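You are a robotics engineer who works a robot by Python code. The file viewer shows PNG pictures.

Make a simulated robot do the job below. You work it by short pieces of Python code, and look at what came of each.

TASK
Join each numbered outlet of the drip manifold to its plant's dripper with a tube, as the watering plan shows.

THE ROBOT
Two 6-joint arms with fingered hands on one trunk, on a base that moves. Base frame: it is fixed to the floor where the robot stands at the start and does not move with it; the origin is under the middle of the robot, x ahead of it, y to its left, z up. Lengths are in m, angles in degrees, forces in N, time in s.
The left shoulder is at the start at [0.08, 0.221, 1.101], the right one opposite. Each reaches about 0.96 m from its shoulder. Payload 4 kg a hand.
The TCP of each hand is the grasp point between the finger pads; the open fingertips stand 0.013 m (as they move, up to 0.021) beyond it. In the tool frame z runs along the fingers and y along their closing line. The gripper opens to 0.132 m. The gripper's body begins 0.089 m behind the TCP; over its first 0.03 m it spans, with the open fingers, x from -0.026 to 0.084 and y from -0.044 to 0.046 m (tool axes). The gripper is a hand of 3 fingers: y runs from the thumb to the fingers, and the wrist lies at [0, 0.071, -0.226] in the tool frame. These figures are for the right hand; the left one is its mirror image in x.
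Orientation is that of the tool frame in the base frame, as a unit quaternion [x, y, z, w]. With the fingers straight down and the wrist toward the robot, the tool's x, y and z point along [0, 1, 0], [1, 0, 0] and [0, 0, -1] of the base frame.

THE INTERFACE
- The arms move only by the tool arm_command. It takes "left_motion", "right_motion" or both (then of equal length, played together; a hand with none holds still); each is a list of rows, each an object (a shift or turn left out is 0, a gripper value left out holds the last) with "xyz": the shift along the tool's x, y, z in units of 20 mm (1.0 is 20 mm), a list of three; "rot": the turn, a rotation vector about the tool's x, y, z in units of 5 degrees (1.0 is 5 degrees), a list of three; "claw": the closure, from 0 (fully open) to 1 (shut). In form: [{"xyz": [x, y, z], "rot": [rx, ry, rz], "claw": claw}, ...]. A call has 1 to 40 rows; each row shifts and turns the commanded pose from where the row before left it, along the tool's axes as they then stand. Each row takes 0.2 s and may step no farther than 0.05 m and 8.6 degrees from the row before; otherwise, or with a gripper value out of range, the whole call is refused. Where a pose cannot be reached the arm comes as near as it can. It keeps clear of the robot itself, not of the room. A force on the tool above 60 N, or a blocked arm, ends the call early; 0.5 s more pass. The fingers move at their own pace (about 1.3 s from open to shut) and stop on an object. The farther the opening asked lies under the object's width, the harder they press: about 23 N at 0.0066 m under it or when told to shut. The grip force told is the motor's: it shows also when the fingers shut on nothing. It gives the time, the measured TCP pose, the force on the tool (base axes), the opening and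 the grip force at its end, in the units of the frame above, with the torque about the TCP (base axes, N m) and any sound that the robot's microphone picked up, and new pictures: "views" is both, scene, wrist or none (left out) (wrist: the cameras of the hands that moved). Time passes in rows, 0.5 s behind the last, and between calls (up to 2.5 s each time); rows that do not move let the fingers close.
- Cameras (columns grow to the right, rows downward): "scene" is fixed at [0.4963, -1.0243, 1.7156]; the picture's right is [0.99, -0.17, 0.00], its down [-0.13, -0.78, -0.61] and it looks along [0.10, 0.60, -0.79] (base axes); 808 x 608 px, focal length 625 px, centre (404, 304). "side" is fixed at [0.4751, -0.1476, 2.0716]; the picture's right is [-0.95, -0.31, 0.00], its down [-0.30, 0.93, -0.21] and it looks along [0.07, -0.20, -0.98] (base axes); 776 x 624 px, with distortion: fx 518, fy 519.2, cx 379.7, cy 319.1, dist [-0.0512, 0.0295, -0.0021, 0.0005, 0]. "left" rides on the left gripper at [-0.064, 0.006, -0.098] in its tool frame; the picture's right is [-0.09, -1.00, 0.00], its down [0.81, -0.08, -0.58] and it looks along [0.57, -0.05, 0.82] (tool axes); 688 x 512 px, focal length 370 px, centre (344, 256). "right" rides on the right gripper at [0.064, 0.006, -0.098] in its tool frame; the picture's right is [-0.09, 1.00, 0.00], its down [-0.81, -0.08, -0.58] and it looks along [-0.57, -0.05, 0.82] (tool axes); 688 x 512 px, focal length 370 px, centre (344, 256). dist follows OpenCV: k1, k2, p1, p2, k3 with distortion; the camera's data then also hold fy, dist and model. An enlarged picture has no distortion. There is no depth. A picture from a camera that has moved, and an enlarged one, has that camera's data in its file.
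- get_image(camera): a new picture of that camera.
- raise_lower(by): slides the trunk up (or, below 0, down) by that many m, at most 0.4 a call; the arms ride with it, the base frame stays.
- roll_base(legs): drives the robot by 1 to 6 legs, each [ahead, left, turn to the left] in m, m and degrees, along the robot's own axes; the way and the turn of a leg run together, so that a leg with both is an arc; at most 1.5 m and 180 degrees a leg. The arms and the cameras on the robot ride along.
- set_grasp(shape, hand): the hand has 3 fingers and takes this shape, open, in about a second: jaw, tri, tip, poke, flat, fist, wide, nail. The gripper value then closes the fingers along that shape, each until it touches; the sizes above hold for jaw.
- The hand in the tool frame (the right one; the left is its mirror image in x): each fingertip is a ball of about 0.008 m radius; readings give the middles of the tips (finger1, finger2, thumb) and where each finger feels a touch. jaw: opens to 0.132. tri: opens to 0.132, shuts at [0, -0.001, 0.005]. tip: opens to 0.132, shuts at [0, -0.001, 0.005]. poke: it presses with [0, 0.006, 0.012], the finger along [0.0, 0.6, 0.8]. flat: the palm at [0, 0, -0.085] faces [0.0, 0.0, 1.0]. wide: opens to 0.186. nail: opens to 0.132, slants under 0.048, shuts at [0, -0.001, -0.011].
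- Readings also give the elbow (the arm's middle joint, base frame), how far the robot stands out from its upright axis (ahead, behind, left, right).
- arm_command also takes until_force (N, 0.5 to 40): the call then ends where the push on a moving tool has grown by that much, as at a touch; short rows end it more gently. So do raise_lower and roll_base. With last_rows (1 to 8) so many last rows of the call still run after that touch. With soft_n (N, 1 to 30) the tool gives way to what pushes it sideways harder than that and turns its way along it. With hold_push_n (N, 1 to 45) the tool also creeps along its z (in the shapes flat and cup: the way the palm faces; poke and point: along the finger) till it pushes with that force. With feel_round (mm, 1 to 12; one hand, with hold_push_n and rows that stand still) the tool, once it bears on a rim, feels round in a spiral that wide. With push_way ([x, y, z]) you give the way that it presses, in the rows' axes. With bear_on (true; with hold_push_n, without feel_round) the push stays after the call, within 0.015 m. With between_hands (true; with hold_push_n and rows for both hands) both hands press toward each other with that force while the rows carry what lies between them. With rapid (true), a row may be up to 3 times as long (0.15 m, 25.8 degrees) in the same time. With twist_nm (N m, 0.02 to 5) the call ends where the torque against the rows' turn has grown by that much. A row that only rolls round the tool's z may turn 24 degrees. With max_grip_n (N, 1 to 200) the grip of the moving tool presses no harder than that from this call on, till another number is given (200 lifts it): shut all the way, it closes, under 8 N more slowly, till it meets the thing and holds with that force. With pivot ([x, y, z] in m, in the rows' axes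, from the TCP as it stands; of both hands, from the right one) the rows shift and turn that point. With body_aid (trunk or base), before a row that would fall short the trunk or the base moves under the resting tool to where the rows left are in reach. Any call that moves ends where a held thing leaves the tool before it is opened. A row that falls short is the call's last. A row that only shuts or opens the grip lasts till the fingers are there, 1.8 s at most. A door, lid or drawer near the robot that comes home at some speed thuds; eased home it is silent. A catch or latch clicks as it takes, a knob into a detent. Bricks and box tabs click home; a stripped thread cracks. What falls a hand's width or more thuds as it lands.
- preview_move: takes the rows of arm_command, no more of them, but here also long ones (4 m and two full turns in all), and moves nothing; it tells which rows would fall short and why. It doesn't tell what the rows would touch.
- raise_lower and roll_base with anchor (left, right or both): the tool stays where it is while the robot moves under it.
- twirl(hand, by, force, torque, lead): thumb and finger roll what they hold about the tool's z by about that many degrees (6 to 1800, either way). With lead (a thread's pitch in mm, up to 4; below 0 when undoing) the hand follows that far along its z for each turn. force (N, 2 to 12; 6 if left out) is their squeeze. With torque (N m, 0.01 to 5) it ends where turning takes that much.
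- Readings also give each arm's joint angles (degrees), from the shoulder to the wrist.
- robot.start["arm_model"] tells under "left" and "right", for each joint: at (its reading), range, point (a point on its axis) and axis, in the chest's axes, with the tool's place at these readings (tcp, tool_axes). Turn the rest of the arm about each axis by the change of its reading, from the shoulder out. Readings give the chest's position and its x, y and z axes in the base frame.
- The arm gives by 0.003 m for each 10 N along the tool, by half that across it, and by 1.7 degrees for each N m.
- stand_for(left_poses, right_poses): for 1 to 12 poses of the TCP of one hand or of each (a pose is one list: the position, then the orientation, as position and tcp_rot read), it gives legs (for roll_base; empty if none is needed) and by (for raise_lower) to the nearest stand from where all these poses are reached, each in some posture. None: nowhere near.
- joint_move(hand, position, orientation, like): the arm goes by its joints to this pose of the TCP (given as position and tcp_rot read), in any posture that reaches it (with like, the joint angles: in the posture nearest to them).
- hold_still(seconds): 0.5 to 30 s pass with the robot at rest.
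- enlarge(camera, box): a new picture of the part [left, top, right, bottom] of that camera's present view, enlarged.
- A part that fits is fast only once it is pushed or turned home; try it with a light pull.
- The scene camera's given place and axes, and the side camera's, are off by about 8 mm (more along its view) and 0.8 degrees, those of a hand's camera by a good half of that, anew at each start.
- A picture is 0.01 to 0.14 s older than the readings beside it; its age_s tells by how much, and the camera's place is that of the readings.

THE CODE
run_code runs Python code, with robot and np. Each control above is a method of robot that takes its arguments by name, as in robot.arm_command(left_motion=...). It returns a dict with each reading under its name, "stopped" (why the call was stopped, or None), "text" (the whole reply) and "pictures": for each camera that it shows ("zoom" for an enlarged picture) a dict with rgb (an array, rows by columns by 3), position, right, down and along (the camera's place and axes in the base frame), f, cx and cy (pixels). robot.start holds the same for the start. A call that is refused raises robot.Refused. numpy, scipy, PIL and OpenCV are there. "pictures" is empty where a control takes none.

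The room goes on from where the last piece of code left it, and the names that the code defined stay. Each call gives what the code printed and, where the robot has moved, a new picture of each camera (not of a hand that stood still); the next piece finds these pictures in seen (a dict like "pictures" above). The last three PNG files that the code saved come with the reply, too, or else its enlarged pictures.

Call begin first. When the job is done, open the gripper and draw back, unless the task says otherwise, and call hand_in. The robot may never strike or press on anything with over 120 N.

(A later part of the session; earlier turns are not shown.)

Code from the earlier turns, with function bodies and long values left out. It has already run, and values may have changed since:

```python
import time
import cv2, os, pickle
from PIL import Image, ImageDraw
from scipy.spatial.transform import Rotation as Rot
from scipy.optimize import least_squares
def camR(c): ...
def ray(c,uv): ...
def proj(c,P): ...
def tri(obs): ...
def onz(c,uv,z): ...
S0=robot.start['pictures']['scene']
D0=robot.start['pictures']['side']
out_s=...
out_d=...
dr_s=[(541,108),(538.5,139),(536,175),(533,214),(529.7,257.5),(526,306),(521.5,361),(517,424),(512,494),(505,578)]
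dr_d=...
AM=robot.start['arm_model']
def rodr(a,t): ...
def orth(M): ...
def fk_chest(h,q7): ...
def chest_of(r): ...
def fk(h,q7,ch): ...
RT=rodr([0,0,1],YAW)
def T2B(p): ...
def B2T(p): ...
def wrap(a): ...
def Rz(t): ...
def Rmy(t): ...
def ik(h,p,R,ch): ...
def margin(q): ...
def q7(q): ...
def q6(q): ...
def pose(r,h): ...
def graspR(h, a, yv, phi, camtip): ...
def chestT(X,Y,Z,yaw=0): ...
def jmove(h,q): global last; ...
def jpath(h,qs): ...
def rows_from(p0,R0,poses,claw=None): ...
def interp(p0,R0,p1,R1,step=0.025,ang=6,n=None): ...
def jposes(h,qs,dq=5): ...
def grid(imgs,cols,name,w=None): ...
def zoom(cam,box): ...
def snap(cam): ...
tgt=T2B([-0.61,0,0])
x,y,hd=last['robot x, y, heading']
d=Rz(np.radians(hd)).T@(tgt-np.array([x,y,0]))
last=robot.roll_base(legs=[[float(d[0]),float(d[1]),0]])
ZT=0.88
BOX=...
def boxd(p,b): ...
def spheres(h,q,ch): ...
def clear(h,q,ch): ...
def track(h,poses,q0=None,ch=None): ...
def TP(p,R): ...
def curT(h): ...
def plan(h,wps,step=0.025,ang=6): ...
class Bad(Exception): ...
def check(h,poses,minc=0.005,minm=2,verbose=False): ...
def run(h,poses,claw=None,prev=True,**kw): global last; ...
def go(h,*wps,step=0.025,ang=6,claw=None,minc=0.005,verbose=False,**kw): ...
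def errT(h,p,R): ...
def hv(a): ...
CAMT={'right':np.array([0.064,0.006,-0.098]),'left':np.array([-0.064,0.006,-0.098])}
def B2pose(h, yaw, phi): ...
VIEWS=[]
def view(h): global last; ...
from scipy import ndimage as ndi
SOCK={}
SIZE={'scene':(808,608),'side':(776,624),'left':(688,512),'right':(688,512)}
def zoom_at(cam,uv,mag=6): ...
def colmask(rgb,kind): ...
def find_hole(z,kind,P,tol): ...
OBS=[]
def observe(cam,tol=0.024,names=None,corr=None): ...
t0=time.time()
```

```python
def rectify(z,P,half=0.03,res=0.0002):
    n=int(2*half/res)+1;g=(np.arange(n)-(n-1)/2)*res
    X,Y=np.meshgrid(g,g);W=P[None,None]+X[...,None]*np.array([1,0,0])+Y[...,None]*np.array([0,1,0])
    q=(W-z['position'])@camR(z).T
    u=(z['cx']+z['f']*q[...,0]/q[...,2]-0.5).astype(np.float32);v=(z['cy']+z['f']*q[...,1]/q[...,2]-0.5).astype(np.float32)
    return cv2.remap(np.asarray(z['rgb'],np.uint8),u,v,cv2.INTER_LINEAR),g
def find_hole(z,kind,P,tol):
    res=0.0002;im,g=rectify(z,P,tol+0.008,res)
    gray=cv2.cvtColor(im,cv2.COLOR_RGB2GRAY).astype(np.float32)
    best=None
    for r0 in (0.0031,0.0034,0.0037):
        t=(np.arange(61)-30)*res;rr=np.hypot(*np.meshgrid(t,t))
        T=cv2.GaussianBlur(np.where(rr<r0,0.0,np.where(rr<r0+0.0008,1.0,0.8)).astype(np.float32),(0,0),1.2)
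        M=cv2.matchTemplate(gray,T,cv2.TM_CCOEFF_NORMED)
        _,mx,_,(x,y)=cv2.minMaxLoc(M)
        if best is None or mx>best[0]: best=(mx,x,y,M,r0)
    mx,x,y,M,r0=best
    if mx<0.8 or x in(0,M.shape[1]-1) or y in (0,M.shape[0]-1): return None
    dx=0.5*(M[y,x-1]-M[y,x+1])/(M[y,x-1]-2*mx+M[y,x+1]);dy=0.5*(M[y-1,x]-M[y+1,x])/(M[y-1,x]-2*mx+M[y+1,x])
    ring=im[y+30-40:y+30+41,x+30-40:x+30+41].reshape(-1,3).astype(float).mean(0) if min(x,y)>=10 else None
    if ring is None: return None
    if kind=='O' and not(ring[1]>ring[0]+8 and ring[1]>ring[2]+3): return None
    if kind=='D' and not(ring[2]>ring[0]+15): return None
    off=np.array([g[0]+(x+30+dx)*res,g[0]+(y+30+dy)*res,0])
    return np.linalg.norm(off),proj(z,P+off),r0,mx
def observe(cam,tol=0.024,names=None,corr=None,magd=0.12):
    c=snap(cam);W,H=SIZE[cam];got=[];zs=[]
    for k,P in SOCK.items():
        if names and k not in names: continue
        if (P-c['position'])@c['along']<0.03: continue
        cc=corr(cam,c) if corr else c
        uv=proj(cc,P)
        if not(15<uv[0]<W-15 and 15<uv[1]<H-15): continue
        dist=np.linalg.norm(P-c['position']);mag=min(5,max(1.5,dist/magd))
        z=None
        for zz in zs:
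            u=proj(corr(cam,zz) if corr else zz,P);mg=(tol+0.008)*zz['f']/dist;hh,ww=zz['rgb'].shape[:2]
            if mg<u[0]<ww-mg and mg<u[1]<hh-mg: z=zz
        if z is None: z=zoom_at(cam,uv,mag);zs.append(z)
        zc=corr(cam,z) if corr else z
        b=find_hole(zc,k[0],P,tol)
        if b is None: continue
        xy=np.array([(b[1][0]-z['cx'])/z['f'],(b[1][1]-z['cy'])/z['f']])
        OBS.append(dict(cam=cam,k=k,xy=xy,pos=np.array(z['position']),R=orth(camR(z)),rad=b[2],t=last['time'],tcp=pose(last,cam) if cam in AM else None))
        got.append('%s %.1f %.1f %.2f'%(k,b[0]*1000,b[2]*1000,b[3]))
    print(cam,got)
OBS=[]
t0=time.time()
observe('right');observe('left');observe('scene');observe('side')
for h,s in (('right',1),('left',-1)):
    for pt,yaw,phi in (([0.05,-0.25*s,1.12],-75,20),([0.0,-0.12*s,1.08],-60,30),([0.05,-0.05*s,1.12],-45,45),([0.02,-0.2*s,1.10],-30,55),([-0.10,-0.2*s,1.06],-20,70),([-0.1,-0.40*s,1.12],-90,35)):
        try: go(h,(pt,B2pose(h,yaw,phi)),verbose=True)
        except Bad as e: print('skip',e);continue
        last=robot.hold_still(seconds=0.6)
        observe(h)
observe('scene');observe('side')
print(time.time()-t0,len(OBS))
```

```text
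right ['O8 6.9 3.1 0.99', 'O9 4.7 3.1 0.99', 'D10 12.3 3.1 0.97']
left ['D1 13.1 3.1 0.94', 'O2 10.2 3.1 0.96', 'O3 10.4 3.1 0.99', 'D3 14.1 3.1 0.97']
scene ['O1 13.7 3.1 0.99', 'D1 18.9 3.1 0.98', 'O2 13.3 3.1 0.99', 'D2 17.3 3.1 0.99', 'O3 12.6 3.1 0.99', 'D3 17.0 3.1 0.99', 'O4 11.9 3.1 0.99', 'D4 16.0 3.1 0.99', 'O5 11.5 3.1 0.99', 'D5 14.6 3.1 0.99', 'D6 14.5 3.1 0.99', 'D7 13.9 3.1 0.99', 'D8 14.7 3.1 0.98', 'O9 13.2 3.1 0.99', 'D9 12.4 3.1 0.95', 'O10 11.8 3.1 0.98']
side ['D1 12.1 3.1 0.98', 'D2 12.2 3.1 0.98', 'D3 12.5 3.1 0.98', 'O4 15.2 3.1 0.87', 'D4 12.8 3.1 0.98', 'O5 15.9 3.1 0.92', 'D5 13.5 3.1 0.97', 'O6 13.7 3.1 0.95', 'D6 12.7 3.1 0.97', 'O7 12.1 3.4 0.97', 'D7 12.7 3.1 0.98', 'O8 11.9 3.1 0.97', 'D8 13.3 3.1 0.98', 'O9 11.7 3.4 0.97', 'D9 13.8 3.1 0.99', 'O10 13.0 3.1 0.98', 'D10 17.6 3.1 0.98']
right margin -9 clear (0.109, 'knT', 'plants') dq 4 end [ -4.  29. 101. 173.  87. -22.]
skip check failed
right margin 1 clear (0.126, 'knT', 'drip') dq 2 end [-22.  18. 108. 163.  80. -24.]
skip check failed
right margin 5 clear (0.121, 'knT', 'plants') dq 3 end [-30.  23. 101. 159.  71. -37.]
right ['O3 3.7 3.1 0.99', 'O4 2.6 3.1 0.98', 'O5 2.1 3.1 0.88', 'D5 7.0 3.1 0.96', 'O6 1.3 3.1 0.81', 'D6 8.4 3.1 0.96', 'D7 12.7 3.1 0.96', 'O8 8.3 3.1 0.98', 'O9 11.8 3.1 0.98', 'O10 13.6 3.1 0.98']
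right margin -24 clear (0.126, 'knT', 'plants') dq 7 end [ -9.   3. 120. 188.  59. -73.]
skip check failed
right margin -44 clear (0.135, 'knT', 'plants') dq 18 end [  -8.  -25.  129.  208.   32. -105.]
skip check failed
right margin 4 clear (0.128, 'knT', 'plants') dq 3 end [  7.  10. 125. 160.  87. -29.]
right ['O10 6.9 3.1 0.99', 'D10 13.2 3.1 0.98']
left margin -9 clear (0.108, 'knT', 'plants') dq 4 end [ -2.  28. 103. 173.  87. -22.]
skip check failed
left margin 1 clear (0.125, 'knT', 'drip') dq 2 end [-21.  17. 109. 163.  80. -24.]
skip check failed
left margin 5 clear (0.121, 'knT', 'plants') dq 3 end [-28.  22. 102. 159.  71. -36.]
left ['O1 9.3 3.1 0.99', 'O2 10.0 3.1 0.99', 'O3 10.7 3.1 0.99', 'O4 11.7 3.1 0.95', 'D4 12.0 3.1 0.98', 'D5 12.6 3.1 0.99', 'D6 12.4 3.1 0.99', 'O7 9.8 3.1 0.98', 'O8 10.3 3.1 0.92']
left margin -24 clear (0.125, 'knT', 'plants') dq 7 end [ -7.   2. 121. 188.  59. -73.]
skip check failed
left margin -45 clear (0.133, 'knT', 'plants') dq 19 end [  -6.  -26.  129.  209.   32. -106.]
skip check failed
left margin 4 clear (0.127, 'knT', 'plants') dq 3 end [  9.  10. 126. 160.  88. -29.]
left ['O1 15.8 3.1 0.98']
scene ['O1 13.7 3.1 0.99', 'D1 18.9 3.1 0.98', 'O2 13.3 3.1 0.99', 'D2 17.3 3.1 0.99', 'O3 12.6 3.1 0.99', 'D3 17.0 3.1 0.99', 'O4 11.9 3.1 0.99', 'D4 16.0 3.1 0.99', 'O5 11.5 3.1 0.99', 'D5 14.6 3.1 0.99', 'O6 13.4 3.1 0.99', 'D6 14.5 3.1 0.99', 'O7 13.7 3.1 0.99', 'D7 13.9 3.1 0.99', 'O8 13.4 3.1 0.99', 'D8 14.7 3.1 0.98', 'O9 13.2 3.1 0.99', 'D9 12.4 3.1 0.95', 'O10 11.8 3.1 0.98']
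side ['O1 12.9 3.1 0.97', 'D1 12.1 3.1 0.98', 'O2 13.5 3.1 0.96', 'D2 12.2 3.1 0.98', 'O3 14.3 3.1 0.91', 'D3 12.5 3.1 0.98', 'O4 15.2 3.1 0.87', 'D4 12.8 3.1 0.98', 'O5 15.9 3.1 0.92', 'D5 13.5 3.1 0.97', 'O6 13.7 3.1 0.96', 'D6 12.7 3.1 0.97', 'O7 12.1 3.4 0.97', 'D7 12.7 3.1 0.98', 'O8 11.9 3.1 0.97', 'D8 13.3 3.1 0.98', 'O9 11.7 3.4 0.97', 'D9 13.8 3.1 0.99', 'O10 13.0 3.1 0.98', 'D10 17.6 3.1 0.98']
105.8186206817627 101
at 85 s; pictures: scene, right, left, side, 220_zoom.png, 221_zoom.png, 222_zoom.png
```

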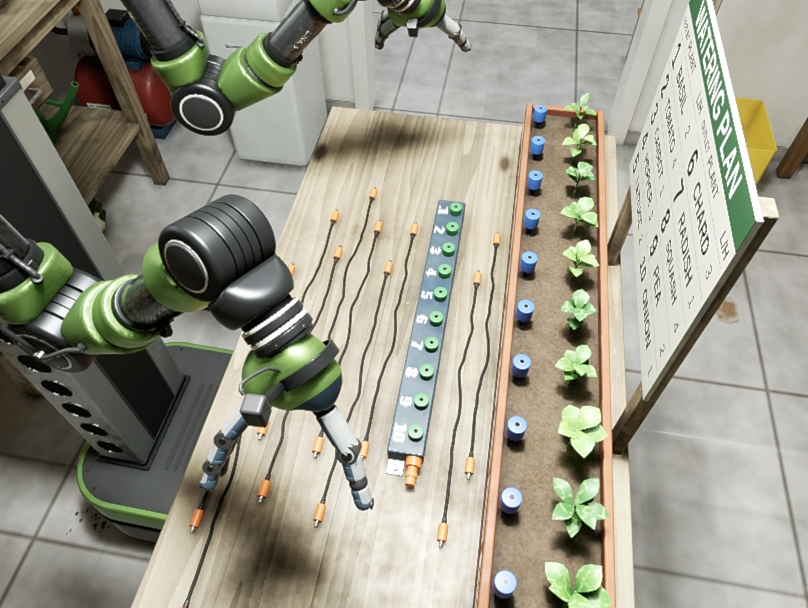

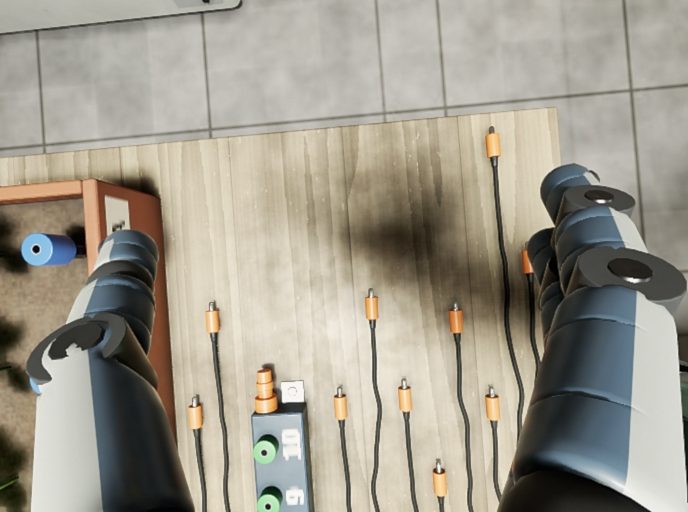

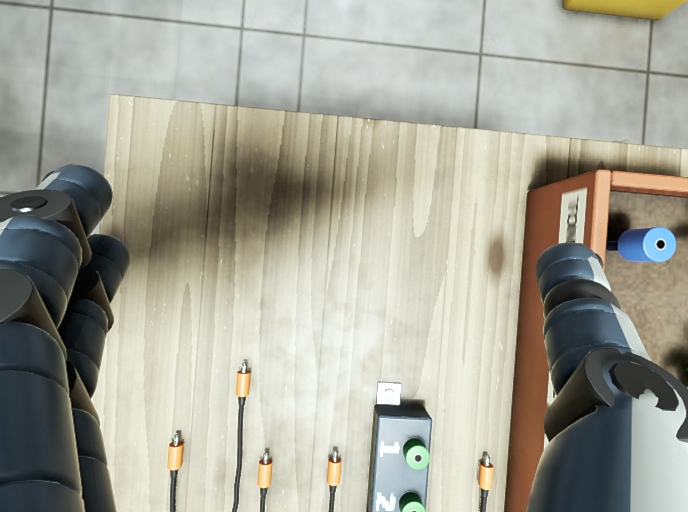

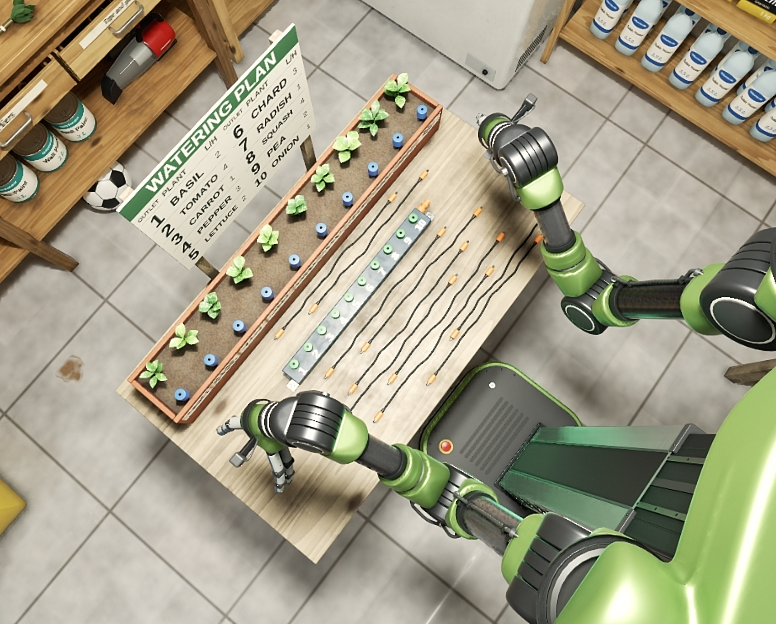

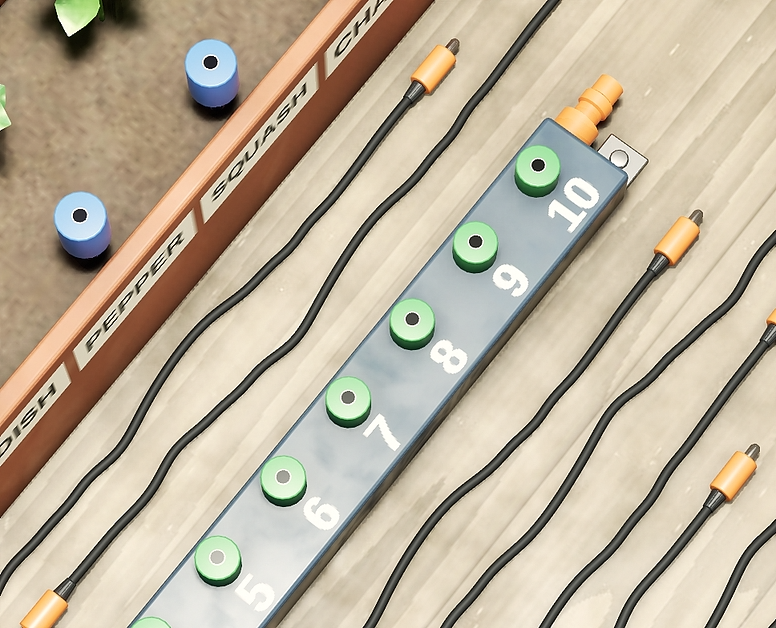

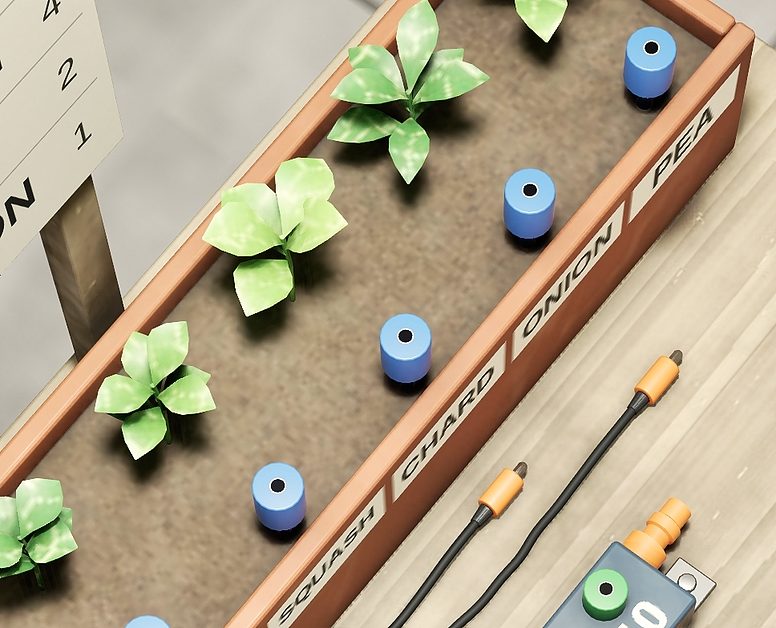

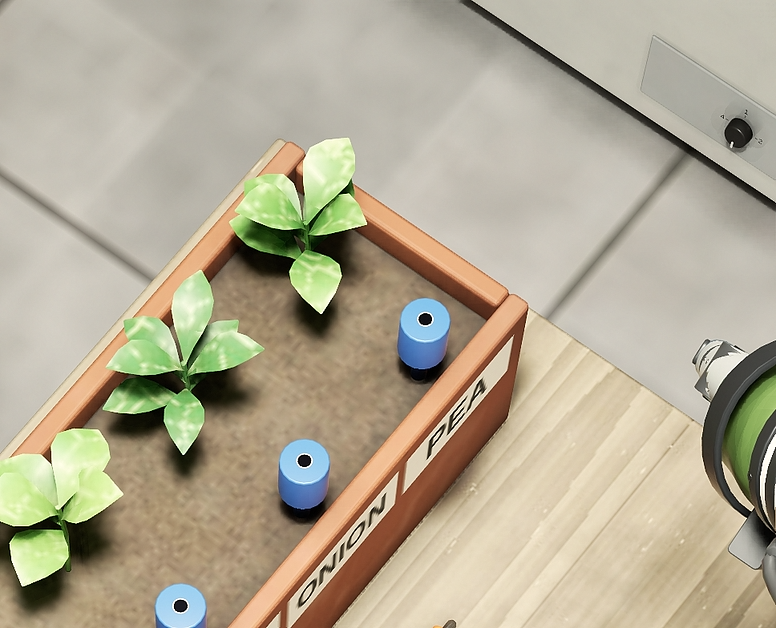

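```python
CAMS=['scene','side','left','right'];KEYS=['O%d'%i for i in range(1,11)]+['D%d'%i for i in range(1,11)]
CAL={c:np.zeros(6) for c in CAMS}
def corr(cam,c):
    d=dict(c);R=orth(camR(c));x=CAL[cam]
    d['position']=np.array(c['position'])+R.T@x[:3];R2=Rot.from_rotvec(x[3:]).as_matrix()@R
    d['right'],d['down'],d['along']=R2;return d
def ba():
    obs=[o for o in OBS]
    ci=np.array([CAMS.index(o['cam']) for o in obs]);ki=np.array([KEYS.index(o['k']) for o in obs])
    Rs=np.array([o['R'] for o in obs]);ps=np.array([o['pos'] for o in obs]);xy=np.array([o['xy'] for o in obs])
    vid=sorted({(o['cam'],o['t']) for o in obs if o['cam'] in AM});vi=np.array([vid.index((o['cam'],o['t'])) if o['cam'] in AM else len(vid) for o in obs])
    def res(x,full=False):
        C=x[:24].reshape(4,6);P=x[24:84].reshape(20,3);V=np.vstack([x[84:].reshape(-1,6),np.zeros(6)])
        q=np.einsum('nij,nj->ni',Rs,P[ki]-ps)-C[ci,:3]-V[vi,:3]
        q=Rot.from_rotvec(C[ci,3:]+V[vi,3:]).apply(q)
        e=(q[:,:2]/q[:,2:]-xy)*q[:,2:]
        if full: return e
        pr=(C/np.array([[.01]*3+[.014]*3]*2+[[.005]*3+[.008]*3]*2)).ravel()
        pv=(V[:-1]/np.array([.0004]*3+[.001]*3)).ravel()
        zz=np.r_[P[:10,2]-P[:10,2].mean(),P[10:,2]-P[10:,2].mean()]/0.0003
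        return np.r_[e.ravel()/0.0002,pr,pv,zz]
    x0=np.r_[np.array([CAL[c] for c in CAMS]).ravel(),np.array([SOCK[k] for k in KEYS]).ravel(),np.zeros(6*len(vid))]
    s=least_squares(res,x0,loss='soft_l1',x_scale=0.001)
    for i,c in enumerate(CAMS): CAL[c]=s.x[6*i:6*i+6]
    for i,k in enumerate(KEYS): SOCK[k]=s.x[24+3*i:27+3*i]
    e=res(s.x,True)*1000;cov=np.linalg.inv(s.jac.T@s.jac);sd=np.sqrt(np.diag(cov))
    for i,c in enumerate(CAMS): print(c,np.round(CAL[c][:3]*1000,1),np.round(np.degrees(CAL[c][3:]),2),'rms',np.sqrt((e[ci==i]**2).mean()).round(2),'n',(ci==i).sum(),'sd',np.round(sd[6*i:6*i+3]*1000,1))
    print('sock sd',np.round(sd[24:27]*1000,2),'view dev',np.round(s.x[84:].reshape(-1,6).std(0)*1000,2))
    for k in KEYS: print(k,np.round(B2T(SOCK[k]),4),end='; ')
    print()
ba()
```

```text
scene [-11.3  -2.6  10.4] [ 0.43  0.36 -0.22] rms 0.01 n 35 sd [3.9 3.3 5.4]
side [-4.3 -1.7 -6.7] [0.3  0.19 0.17] rms 0.02 n 37 sd [4.  3.1 6.2]
left [ 1.6 -4.   3.1] [ 0.01 -0.23  0.23] rms 0.03 n 14 sd [2.  1.7 4.3]
right [ 2.7  2.3 -9.5] [-0.53 -0.31  0.09] rms 0.04 n 15 sd [1.7 2.  4.4]
sock sd [2.1  1.59 4.29] view dev [0.24 0.3  0.27 0.78 0.57 0.42]
O1 [-0.0056  0.2282  0.9076]; O2 [-0.0056  0.1783  0.9076]; O3 [-0.0057  0.1285  0.9077]; O4 [-0.0058  0.0787  0.9076]; O5 [-0.0059  0.0289  0.9077]; O6 [-0.006  -0.0209  0.9076]; O7 [-0.006  -0.0708  0.9077]; O8 [-0.006  -0.1206  0.9076]; O9 [-0.0061 -0.1704  0.9076]; O10 [-0.0062 -0.2202  0.9076]; D1 [0.1244 0.4253 0.9931]; D2 [0.1243 0.3316 0.993 ]; D3 [0.1242 0.238  0.993 ]; D4 [0.1241 0.1443 0.993 ]; D5 [0.1239 0.0507 0.9929]; D6 [ 0.1238 -0.0431  0.993 ]; D7 [ 0.1237 -0.1367  0.993 ]; D8 [ 0.1236 -0.2304  0.993 ]; D9 [ 0.1234 -0.324   0.993 ]; D10 [ 0.1233 -0.4177  0.993 ];
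at 85 s; pictures: none, as the robot has not moved
```

```python
def lookpose(h,campos,target,roll):
    # tool pose (table frame) so that the camera at campos looks at target; roll picks among turns about the view axis
    s=1 if h=='right' else -1
    al=np.array([-0.57*s,-0.05,0.82]);al/=np.linalg.norm(al)
    d=np.array(target,float)-campos;d/=np.linalg.norm(d)
    R0=Rot.align_vectors([d],[al])[0].as_matrix()
    R=rodr(d,np.radians(roll))@R0
    return np.array(campos)-R@CAMT[h],R
def fingers_clear(p,R,gap=0.132):
    m=9
    for t in ([0.012,gap/2+0.008,0.005],[-0.012,gap/2+0.008,0.005],[0,-gap/2-0.008,0.004]):
        for b in BOX.values(): m=min(m,boxd(p+R@np.array(t),b)-0.01)
    return m
def golook(h,campos,target,minf=0.025):
    best=None
    for roll in range(0,360,10):
        p,R=lookpose(h,np.array(campos,float),target,roll)
        poses=plan(h,[(p,R)])
        qs=track(h,poses)
        if qs is None: continue
        m=min(margin(q) for q in qs)
        if m<4: continue
        if min(fingers_clear(B2T(a),RT.T@b) for a,b in poses)<minf: continue
        if min(clear(h,q,chest_of(last))[0] for q in qs)<0.03: continue
        sc=min(margin(qs[-1]),30)-0.03*np.abs(qs[-1]-qs[0]).sum()
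        if best is None or sc>best[0]: best=(sc,p,R)
    if best is None: print('no look pose');return False
    go(h,best[1:],verbose=True);return True
for h,s in (('right',1),('left',-1)):
    for cp,tg in (([-0.05,-0.25,1.12],[0.02,-0.2,0.92]),([-0.12,-0.05,1.10],[0.03,-0.12,0.93]),([0.02,-0.10,1.30],[0.06,-0.15,0.95]),([-0.05,-0.42,1.18],[0.05,-0.2,0.95]),([-0.2,-0.25,1.2],[0.06,-0.15,0.95]),([-0.03,-0.3,1.2],[0.10,-0.3,0.98])):
        m=np.array([1,s,1])
        try:
            if golook(h,cp*m,tg*m):
                last=robot.hold_still(seconds=0.6);observe(h,tol=0.012,corr=corr)
        except Bad as e: print('skip',e)
    go(h,([-0.1,-0.40*s,1.12],B2pose(h,-90,35)))
ba()
```

```text
right margin 8 clear (0.084, 'knT', 'drip') dq 7 end [-11.  20.  96. 141.  88.  33.]
right ['O7 1.8 3.1 1.00', 'O8 1.9 3.1 0.99', 'O9 2.0 3.1 0.98', 'O10 2.1 3.1 0.93']
right margin 28 clear (0.081, 'knF', 'manif') dq 6 end [-42.  15.  80.  89.  82.  50.]
right ['O6 1.4 3.1 0.99', 'D6 4.8 3.1 0.97', 'O7 2.2 3.1 0.97', 'D7 6.0 3.1 0.97', 'O8 2.8 3.1 0.99', 'D8 7.9 3.1 0.95', 'O9 3.6 3.1 0.99', 'D9 10.1 3.1 0.95', 'O10 4.4 3.1 0.99']
right margin 27 clear (0.098, 'knF', 'manif') dq 9 end [-28.  33.  96. 136.  88. -16.]
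right ['O5 1.3 3.1 0.97', 'D5 1.3 3.1 0.99', 'D6 1.2 3.1 0.99', 'D7 0.9 3.1 0.99', 'D8 0.7 3.1 0.99', 'O9 1.0 3.1 0.95', 'D9 0.5 3.1 0.99', 'O10 1.0 3.1 0.98']
no look pose
right margin 11 clear (0.16, 'elbow', 'table') dq 5 end [-14.   5. 136. 137.  97.  44.]
right ['D4 2.3 3.1 0.98', 'O5 0.9 3.1 0.99', 'D5 1.6 3.1 0.98', 'O6 0.7 3.1 0.99', 'D6 1.0 3.1 0.98', 'O7 0.7 3.1 0.99', 'D7 0.7 3.1 0.99', 'O8 0.7 3.1 0.99', 'D8 0.8 3.1 0.99', 'O9 0.7 3.1 0.99', 'D9 1.1 3.1 0.98', 'O10 0.8 3.1 0.99', 'D10 1.6 3.1 0.98']
right margin 16 clear (0.127, 'knT', 'plants') dq 6 end [ -8.  22. 100. 129.  79.  28.]
right ['D7 3.2 3.1 0.99', 'D8 2.8 3.1 0.99', 'D9 2.6 3.1 0.99', 'D10 2.6 3.1 0.99']
left margin 7 clear (0.084, 'knT', 'drip') dq 8 end [-10.  20.  96. 141.  89.  34.]
left ['O1 1.3 3.1 0.88', 'O2 1.4 3.1 0.97', 'O3 1.4 3.1 0.99', 'O4 1.2 3.1 0.99', 'O5 1.2 3.1 1.00']
left margin 28 clear (0.08, 'knF', 'manif') dq 7 end [-40.  15.  80.  90.  85.  53.]
left ['O1 2.7 3.1 0.99', 'O2 2.5 3.1 0.99', 'D2 5.1 3.1 0.97', 'O3 2.2 3.1 0.99', 'D3 4.6 3.1 0.97', 'O4 1.9 3.1 0.97', 'D4 4.1 3.1 0.97', 'O5 1.7 3.1 0.99', 'D5 3.8 3.1 0.97', 'O6 1.5 3.1 0.98']
left margin 26 clear (0.1, 'knF', 'manif') dq 9 end [-27.  34.  95. 133.  89. -11.]
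left ['O1 2.1 3.1 0.99', 'O2 2.1 3.1 0.98', 'D2 1.6 3.1 0.99', 'O3 2.2 3.1 0.85', 'D3 1.8 3.1 0.99', 'D4 1.9 3.1 0.99', 'O5 2.2 3.1 0.89', 'D5 2.2 3.1 0.98', 'O6 2.4 3.1 0.97', 'D6 2.4 3.1 0.99', 'O7 2.4 3.1 0.98']
no look pose
left margin 11 clear (0.157, 'elbow', 'table') dq 5 end [-10.   6. 136. 139. 102.  46.]
left ['O1 1.4 3.1 0.99', 'D1 1.3 3.1 0.99', 'O2 1.5 3.1 0.99', 'O3 1.5 3.1 0.99', 'D3 1.1 3.1 0.98', 'O4 1.4 3.1 0.99', 'D4 1.2 3.1 0.98', 'O5 1.4 3.1 0.99', 'D5 1.3 3.1 0.99', 'O6 1.4 3.1 0.99', 'D6 1.4 3.1 0.98', 'O7 1.6 3.1 0.99', 'D7 1.4 3.1 0.98', 'D8 1.4 3.1 0.97']
left margin 16 clear (0.127, 'knT', 'plants') dq 6 end [ -6.  23. 100. 129.  82.  30.]
left ['D1 2.5 3.1 0.98', 'D2 2.3 3.1 0.99', 'D3 2.2 3.1 0.99', 'D4 2.2 3.1 0.99']
scene [-10.   -0.9   8.3] [0.47 0.34 0.02] rms 0.02 n 35 sd [1.1 0.8 1.2]
side [-2.3  0.3 -8.3] [0.18 0.33 0.32] rms 0.03 n 37 sd [1.9 1.6 1.4]
left [ 2.  -4.4  5.1] [-0.04 -0.29  0.39] rms 0.03 n 58 sd [0.5 0.4 0.6]
right [ 1.4  0.8 -8. ] [-0.56 -0.21  0.27] rms 0.04 n 53 sd [0.5 0.5 0.6]
sock sd [0.46 0.42 0.52] view dev [0.57 0.44 0.39 0.56 0.66 0.5 ]
O1 [-0.0044  0.2291  0.9045]; O2 [-0.0043  0.1791  0.9045]; O3 [-0.0042  0.129   0.9046]; O4 [-0.0041  0.079   0.9045]; O5 [-0.004   0.0289  0.9046]; O6 [-0.0039 -0.0211  0.9045]; O7 [-0.0038 -0.0712  0.9045]; O8 [-0.0037 -0.1212  0.9045]; O9 [-0.0036 -0.1712  0.9045]; O10 [-0.0035 -0.2212  0.9046]; D1 [0.1253 0.4274 0.9907]; D2 [0.1255 0.3334 0.9906]; D3 [0.1257 0.2394 0.9906]; D4 [0.1259 0.1453 0.9907]; D5 [0.126  0.0512 0.9906]; D6 [ 0.1262 -0.0428  0.9906]; D7 [ 0.1264 -0.1369  0.9906]; D8 [ 0.1266 -0.231   0.9907]; D9 [ 0.1267 -0.325   0.9907]; D10 [ 0.1269 -0.4191  0.9906];
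at 119 s; pictures: scene, right, left, side, 331_zoom.png, 332_zoom.png, 333_zoom.png
```

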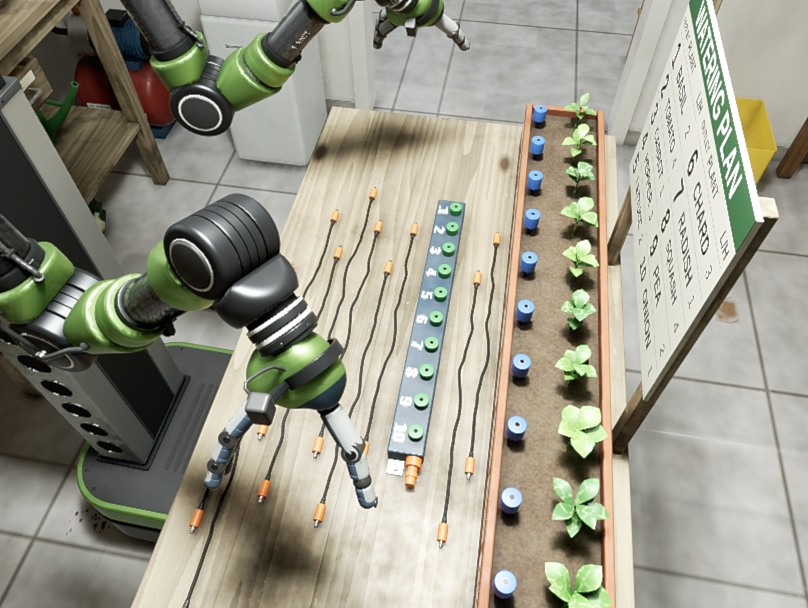

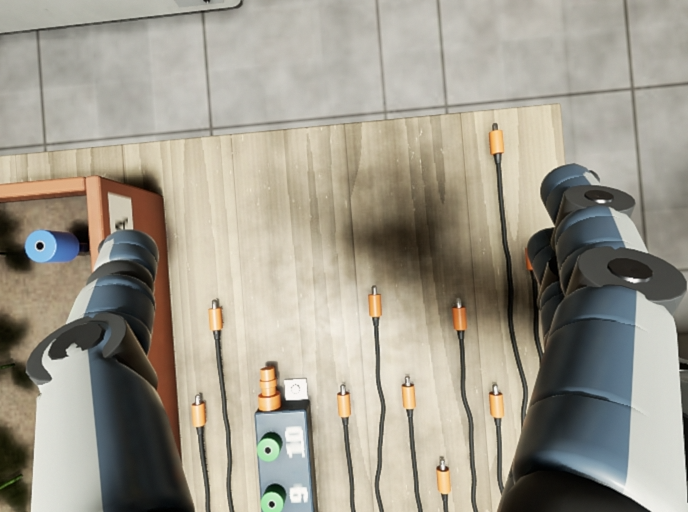

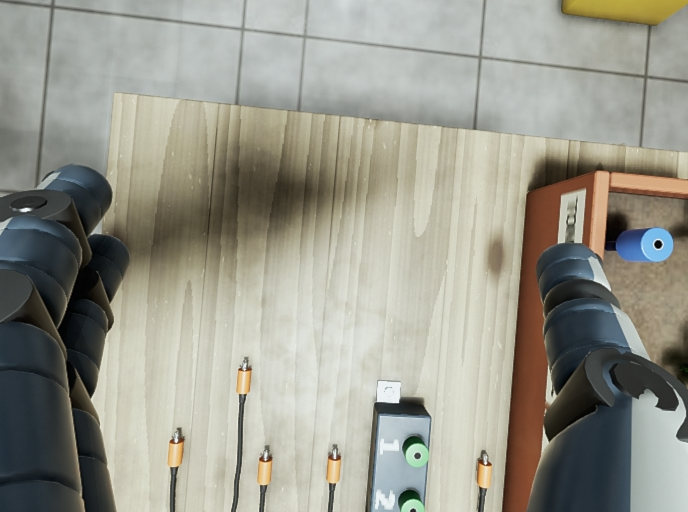

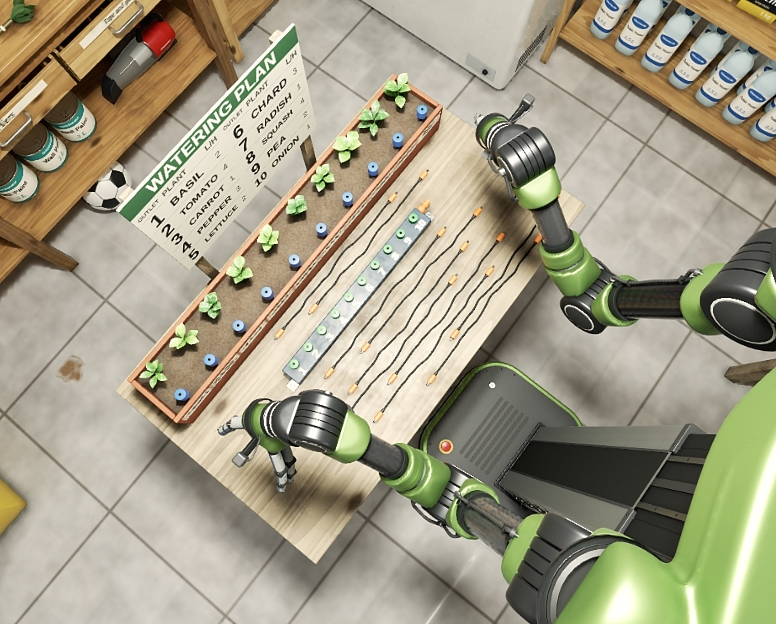

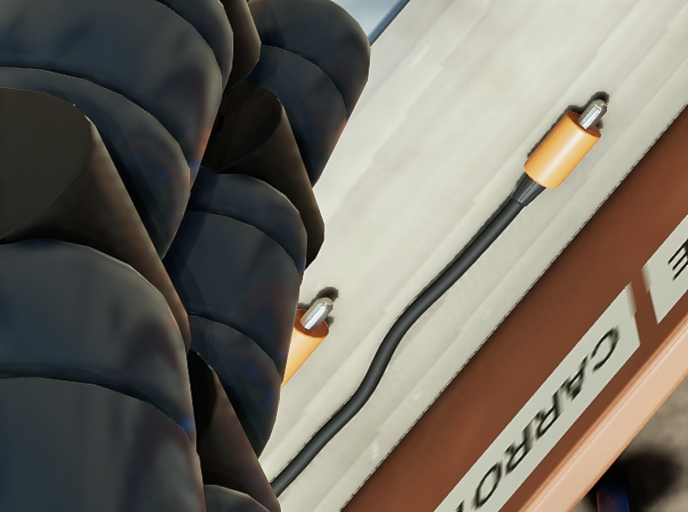

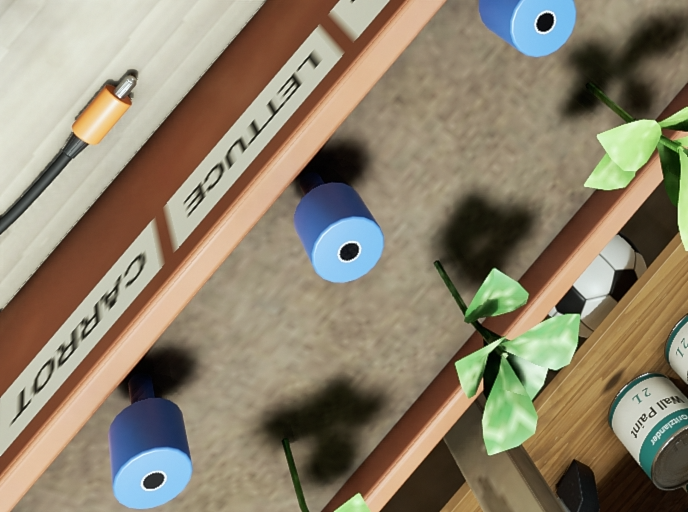

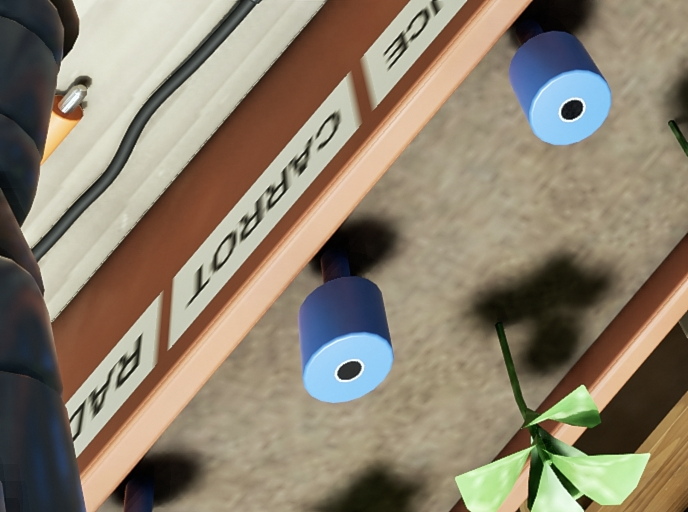

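```python
def czoom(cam,P,mag=6):
    c=corr(cam,snapc(cam));return corr(cam,zoom_at(cam,proj(c,P),mag))
CAMFIX={'scene':S0,'side':D0}
def snapc(cam):
    if cam in CAMFIX: return CAMFIX[cam]
    p,R=pose(last,cam);s=1 if cam=='right' else -1
    return dict(position=p+R@CAMT[cam],right=R@CAMAX[cam][0],down=R@CAMAX[cam][1],along=R@CAMAX[cam][2],f=369.9,cx=344.,cy=256.)
CAMAX={}
for h in AM:
    os_=[o for o in OBS if o['cam']==h]
    CAMAX[h]=orth(np.mean([o['R']@o['tcp'][1] for o in os_],0));CAMT[h]=np.mean([o['tcp'][1].T@(o['pos']-o['tcp'][0]) for o in os_],0);print(h,CAMT[h],CAMAX[h])
Sc=corr('scene',S0);Dc=corr('side',D0)
def blobs(c,amin=12):
    m=colmask(c['rgb'],'P');lab,n=ndi.label(m);out=[]
    for i,sl in enumerate(ndi.find_objects(lab)):
        ys,xs=np.nonzero(lab[sl]==i+1)
        if len(xs)>=amin: out.append((xs.mean()+sl[1].start+.5,ys.mean()+sl[0].start+.5,len(xs)))
    return out
for c in (Sc,Dc):
    L=[(B2T(onz(c,b[:2],0.872)),b[2]) for b in blobs(c)]
    print([(np.round(p[:2],3).tolist(),a) for p,a in L if -0.33<p[0]<0.09 and abs(p[1])<0.55 and a<400])
P=T2B([-0.105,-0.315,0.872])
zs=[czoom(c,P) for c in ('right','scene','side')]
grid([z['rgb'] for z in zs],3,'a.png')
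obs=[]
for z in zs:
    b=min(blobs(z,300),key=lambda b:np.linalg.norm(b[:2]-proj(z,P)));obs.append((z,b[:2]))
P,e=tri(obs);print(B2T(P),e)
```

```text
left [-0.0641  0.0061 -0.0979] [[-0.0934 -0.9956 -0.001 ]
 [ 0.8141 -0.0758 -0.5757]
 [ 0.5731 -0.0546  0.8176]]
right [ 0.0641  0.0051 -0.0977] [[-0.0934  0.9956  0.0006]
 [-0.8148 -0.0761 -0.5747]
 [-0.5722 -0.0541  0.8183]]
[([-0.166, 0.264], 24), ([-0.224, 0.191], 26), ([-0.137, 0.18], 21), ([0.08, 0.187], 20), ([-0.195, 0.106], 21), ([-0.1, 0.086], 16), ([-0.251, -0.061], 100), ([-0.164, -0.169], 23), ([-0.221, -0.241], 31), ([-0.135, -0.255], 26), ([-0.069, -0.249], 24), ([-0.009, -0.255], 57), ([0.005, -0.267], 158), ([0.082, -0.244], 13), ([-0.191, -0.329], 41), ([-0.108, -0.348], 39), ([-0.268, -0.383], 54), ([0.057, -0.345], 24)]
[([-0.249, -0.499], 34), ([-0.006, -0.272], 31)]
[-0.1139 -0.3451  0.8675] [0.000318358402573039, 0.000767256960653032, 0.000487565408825668]
at 119 s; pictures: none, as the robot has not moved
```

View /workdir/runs/start0/a.png

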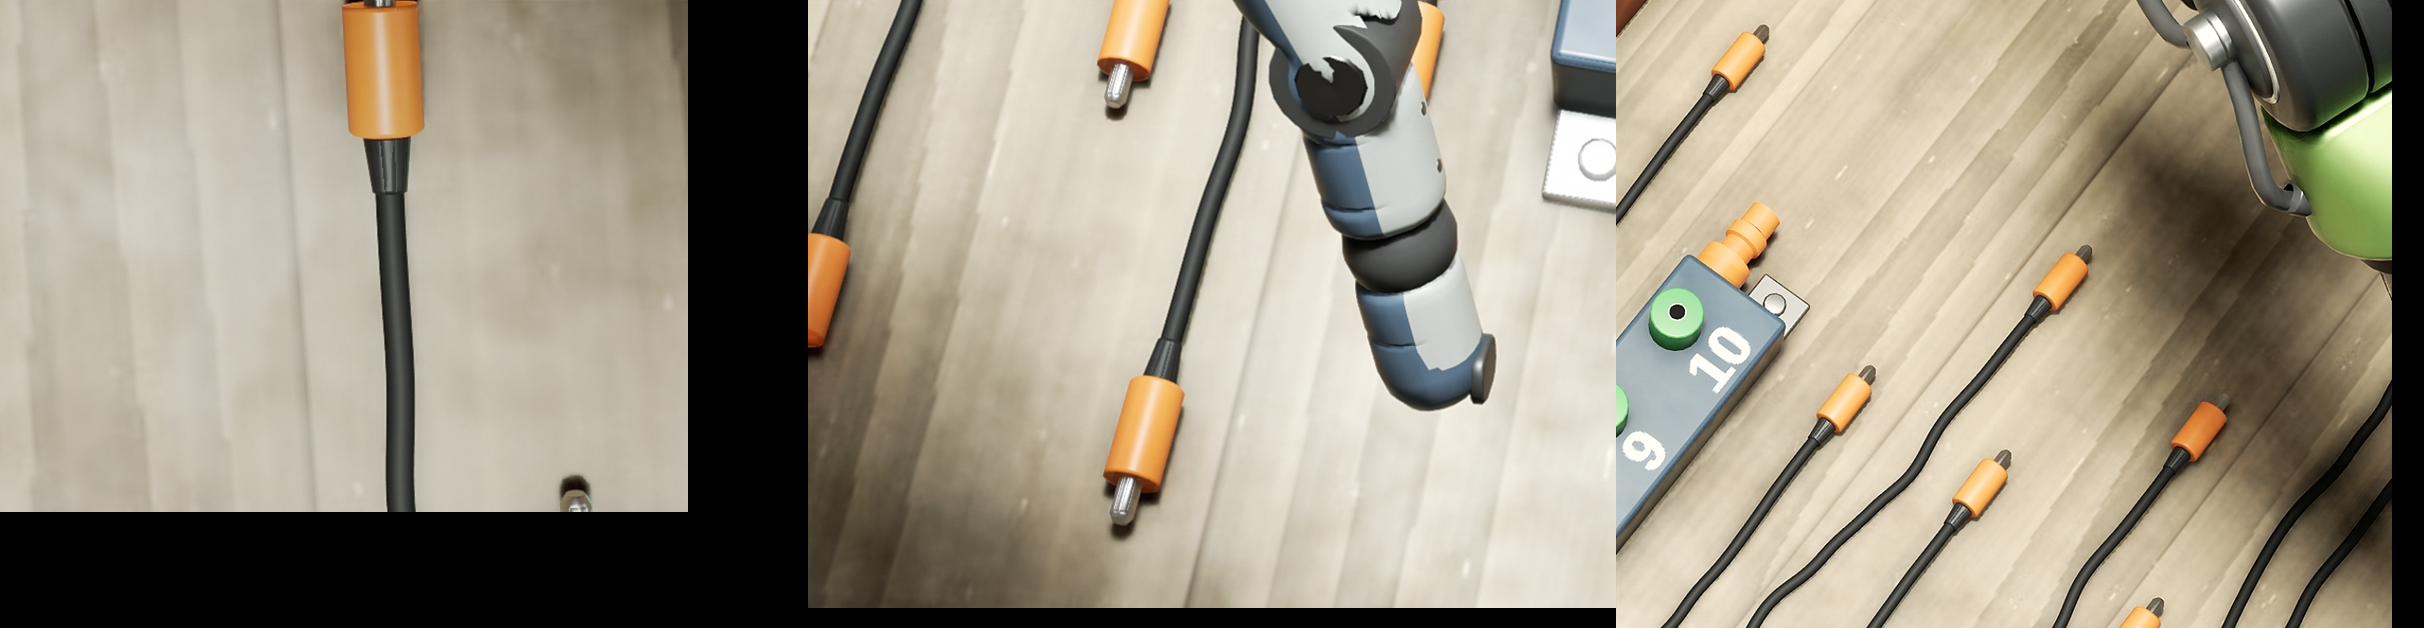

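```python
PR,PL,TIPL=0.0065,0.022,0.011
def projN(c,P):
    q=(P-c['position'])@camR(c).T;return np.c_[c['cx']+c['f']*q[:,0]/q[:,2],c['cy']+c['f']*q[:,1]/q[:,2]]
TH=np.linspace(0,2*np.pi,40,endpoint=False)
def perp(a):
    u=np.cross(a,[0,0,1.] if abs(a[2])<0.9 else [1.,0,0]);u/=np.linalg.norm(u);return u,np.cross(a,u)
from scipy.spatial import ConvexHull
def sil(c,C,a,r,L):
    u,v=perp(a);ring=r*(np.outer(np.cos(TH),u)+np.outer(np.sin(TH),v))
    return ConvexHull(projN(c,np.vstack([C+a*L/2+ring,C-a*L/2+ring])))
def orange(rgb):
    im=np.asarray(rgb).astype(np.float32);R,G,B=im[...,0],im[...,1],im[...,2]
    return ((R-B)/(R+25)>0.40)&(G<0.86*R)&(G>0.25*R)&(R>70)
def contour(z,C,rad=0.02):
    m=orange(z['rgb']);m=ndi.binary_opening(m,iterations=2);m=ndi.binary_fill_holes(ndi.binary_closing(m,iterations=3))
    uv=proj(z,C);pxm=z['f']/np.linalg.norm(C-z['position'])
    lab,n=ndi.label(m);keep=np.zeros_like(m);cands=[]
    for i in range(1,n+1):
        ys,xs=np.nonzero(lab==i);d=np.hypot(xs.mean()-uv[0],ys.mean()-uv[1])/pxm;A=len(xs)/pxm**2
        if d<rad and 8e-6<A<480e-6: cands.append((d,i))
    if not cands: return None
    cands.sort();keep=lab==cands[0][1]
    for d,i in cands[1:]:
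        if d<0.011: keep|=lab==i
    cs=cv2.findContours(keep.astype(np.uint8),cv2.RETR_EXTERNAL,cv2.CHAIN_APPROX_NONE)[0]
    pts=np.vstack([c[:,0] for c in cs]).astype(float);H,W=m.shape
    pts=pts[(pts[:,0]>4)&(pts[:,1]>4)&(pts[:,0]<W-5)&(pts[:,1]<H-5)]+0.5
    if len(pts)<20: return None
    return pts[::max(1,len(pts)//120)],pxm
def fit_plug(zs,C0,a0,size=False,zfix=None,prior=None,rad=0.02,verbose=True,name='fit.png'):
    a0=np.array(a0,float)/np.linalg.norm(a0);u,v=perp(a0);data=[]
    for z in zs:
        c=contour(z,C0,rad)
        if c is not None: data.append((z,)+c)
    if not data: raise Bad('plug not seen')
    def unpack(x):
        a=a0+x[3]*u+x[4]*v;return C0+x[:3],a/np.linalg.norm(a),(PR+x[5] if size else PR),(PL+x[6] if size else PL)
    def dists(x):
        C,a,r,L=unpack(x);out=[]
        for z,pts,pxm in data:
            E=sil(z,C,a,r,L).equations;out.append(((pts@E[:,:2].T+E[:,2]).max(1)+0.5)/pxm*1000)
        return out
    def res(x,sc):
        C,a,r,L=unpack(x);d=np.concatenate(dists(x))
        e=np.where(d>0,np.sign(d)*np.sqrt(2*(np.sqrt(1+(d/sc)**2)-1))*sc,-np.sqrt(np.log1p((d/sc)**2))*sc)/0.5
        ex=[x[:3]/0.05,x[3:5]/1.5,x[5:]/0.01]
        if zfix is not None: ex.append([(C[2]-zfix)/0.0002,a[2]/0.02])
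        if prior is not None: ex.append(prior(C,a))
        return np.concatenate([e]+ex)
    x=np.zeros(7)
    for sc in (3,0.8,0.25):
        s=least_squares(res,x,args=(sc,),x_scale=[.001]*3+[.05]*2+[.001]*2,diff_step=None);x=s.x
    C,a,r,L=unpack(x);ds=dists(x)
    ims=[]
    for z,pts,pxm in data:
        im=np.ascontiguousarray(np.asarray(z['rgb'],np.uint8)).copy();hh=sil(z,C,a,r,L)
        cv2.polylines(im,[(hh.points[hh.vertices]*16-8).astype(np.int32)],True,(0,255,0),1,cv2.LINE_AA,4)
        t=proj(z,C+a*(L/2+TIPL));cv2.circle(im,tuple(int(k) for k in t),3,(255,0,255),-1)
        uv=proj(z,C);w=int(0.04*pxm)
        ims.append(np.array(Image.fromarray(im).crop((int(uv[0])-w,int(uv[1])-w,int(uv[0])+w,int(uv[1])+w)).resize((480,480),Image.LANCZOS)))
    if name: grid(ims,len(ims),name)
    if verbose: print('plug C',np.round(B2T(C),4),'a',np.round(RT.T@a,3),'inl',[round(float((np.abs(d)<0.35).mean()),2) for d in ds],*( ['r,L',r,L] if size else []))
    return C,a
zs=[czoom(c,P) for c in ('right','scene','side')]
C,a=fit_plug(zs,P,RT@[0,-1,0],size=True)
```

```text
plug C [-0.114  -0.3449  0.8666] a [-0.015 -1.     0.019] inl [0.58, 0.24, 0.75] r,L 0.006704809501957285 0.02169488368928513
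at 119 s; pictures: fit.png
```

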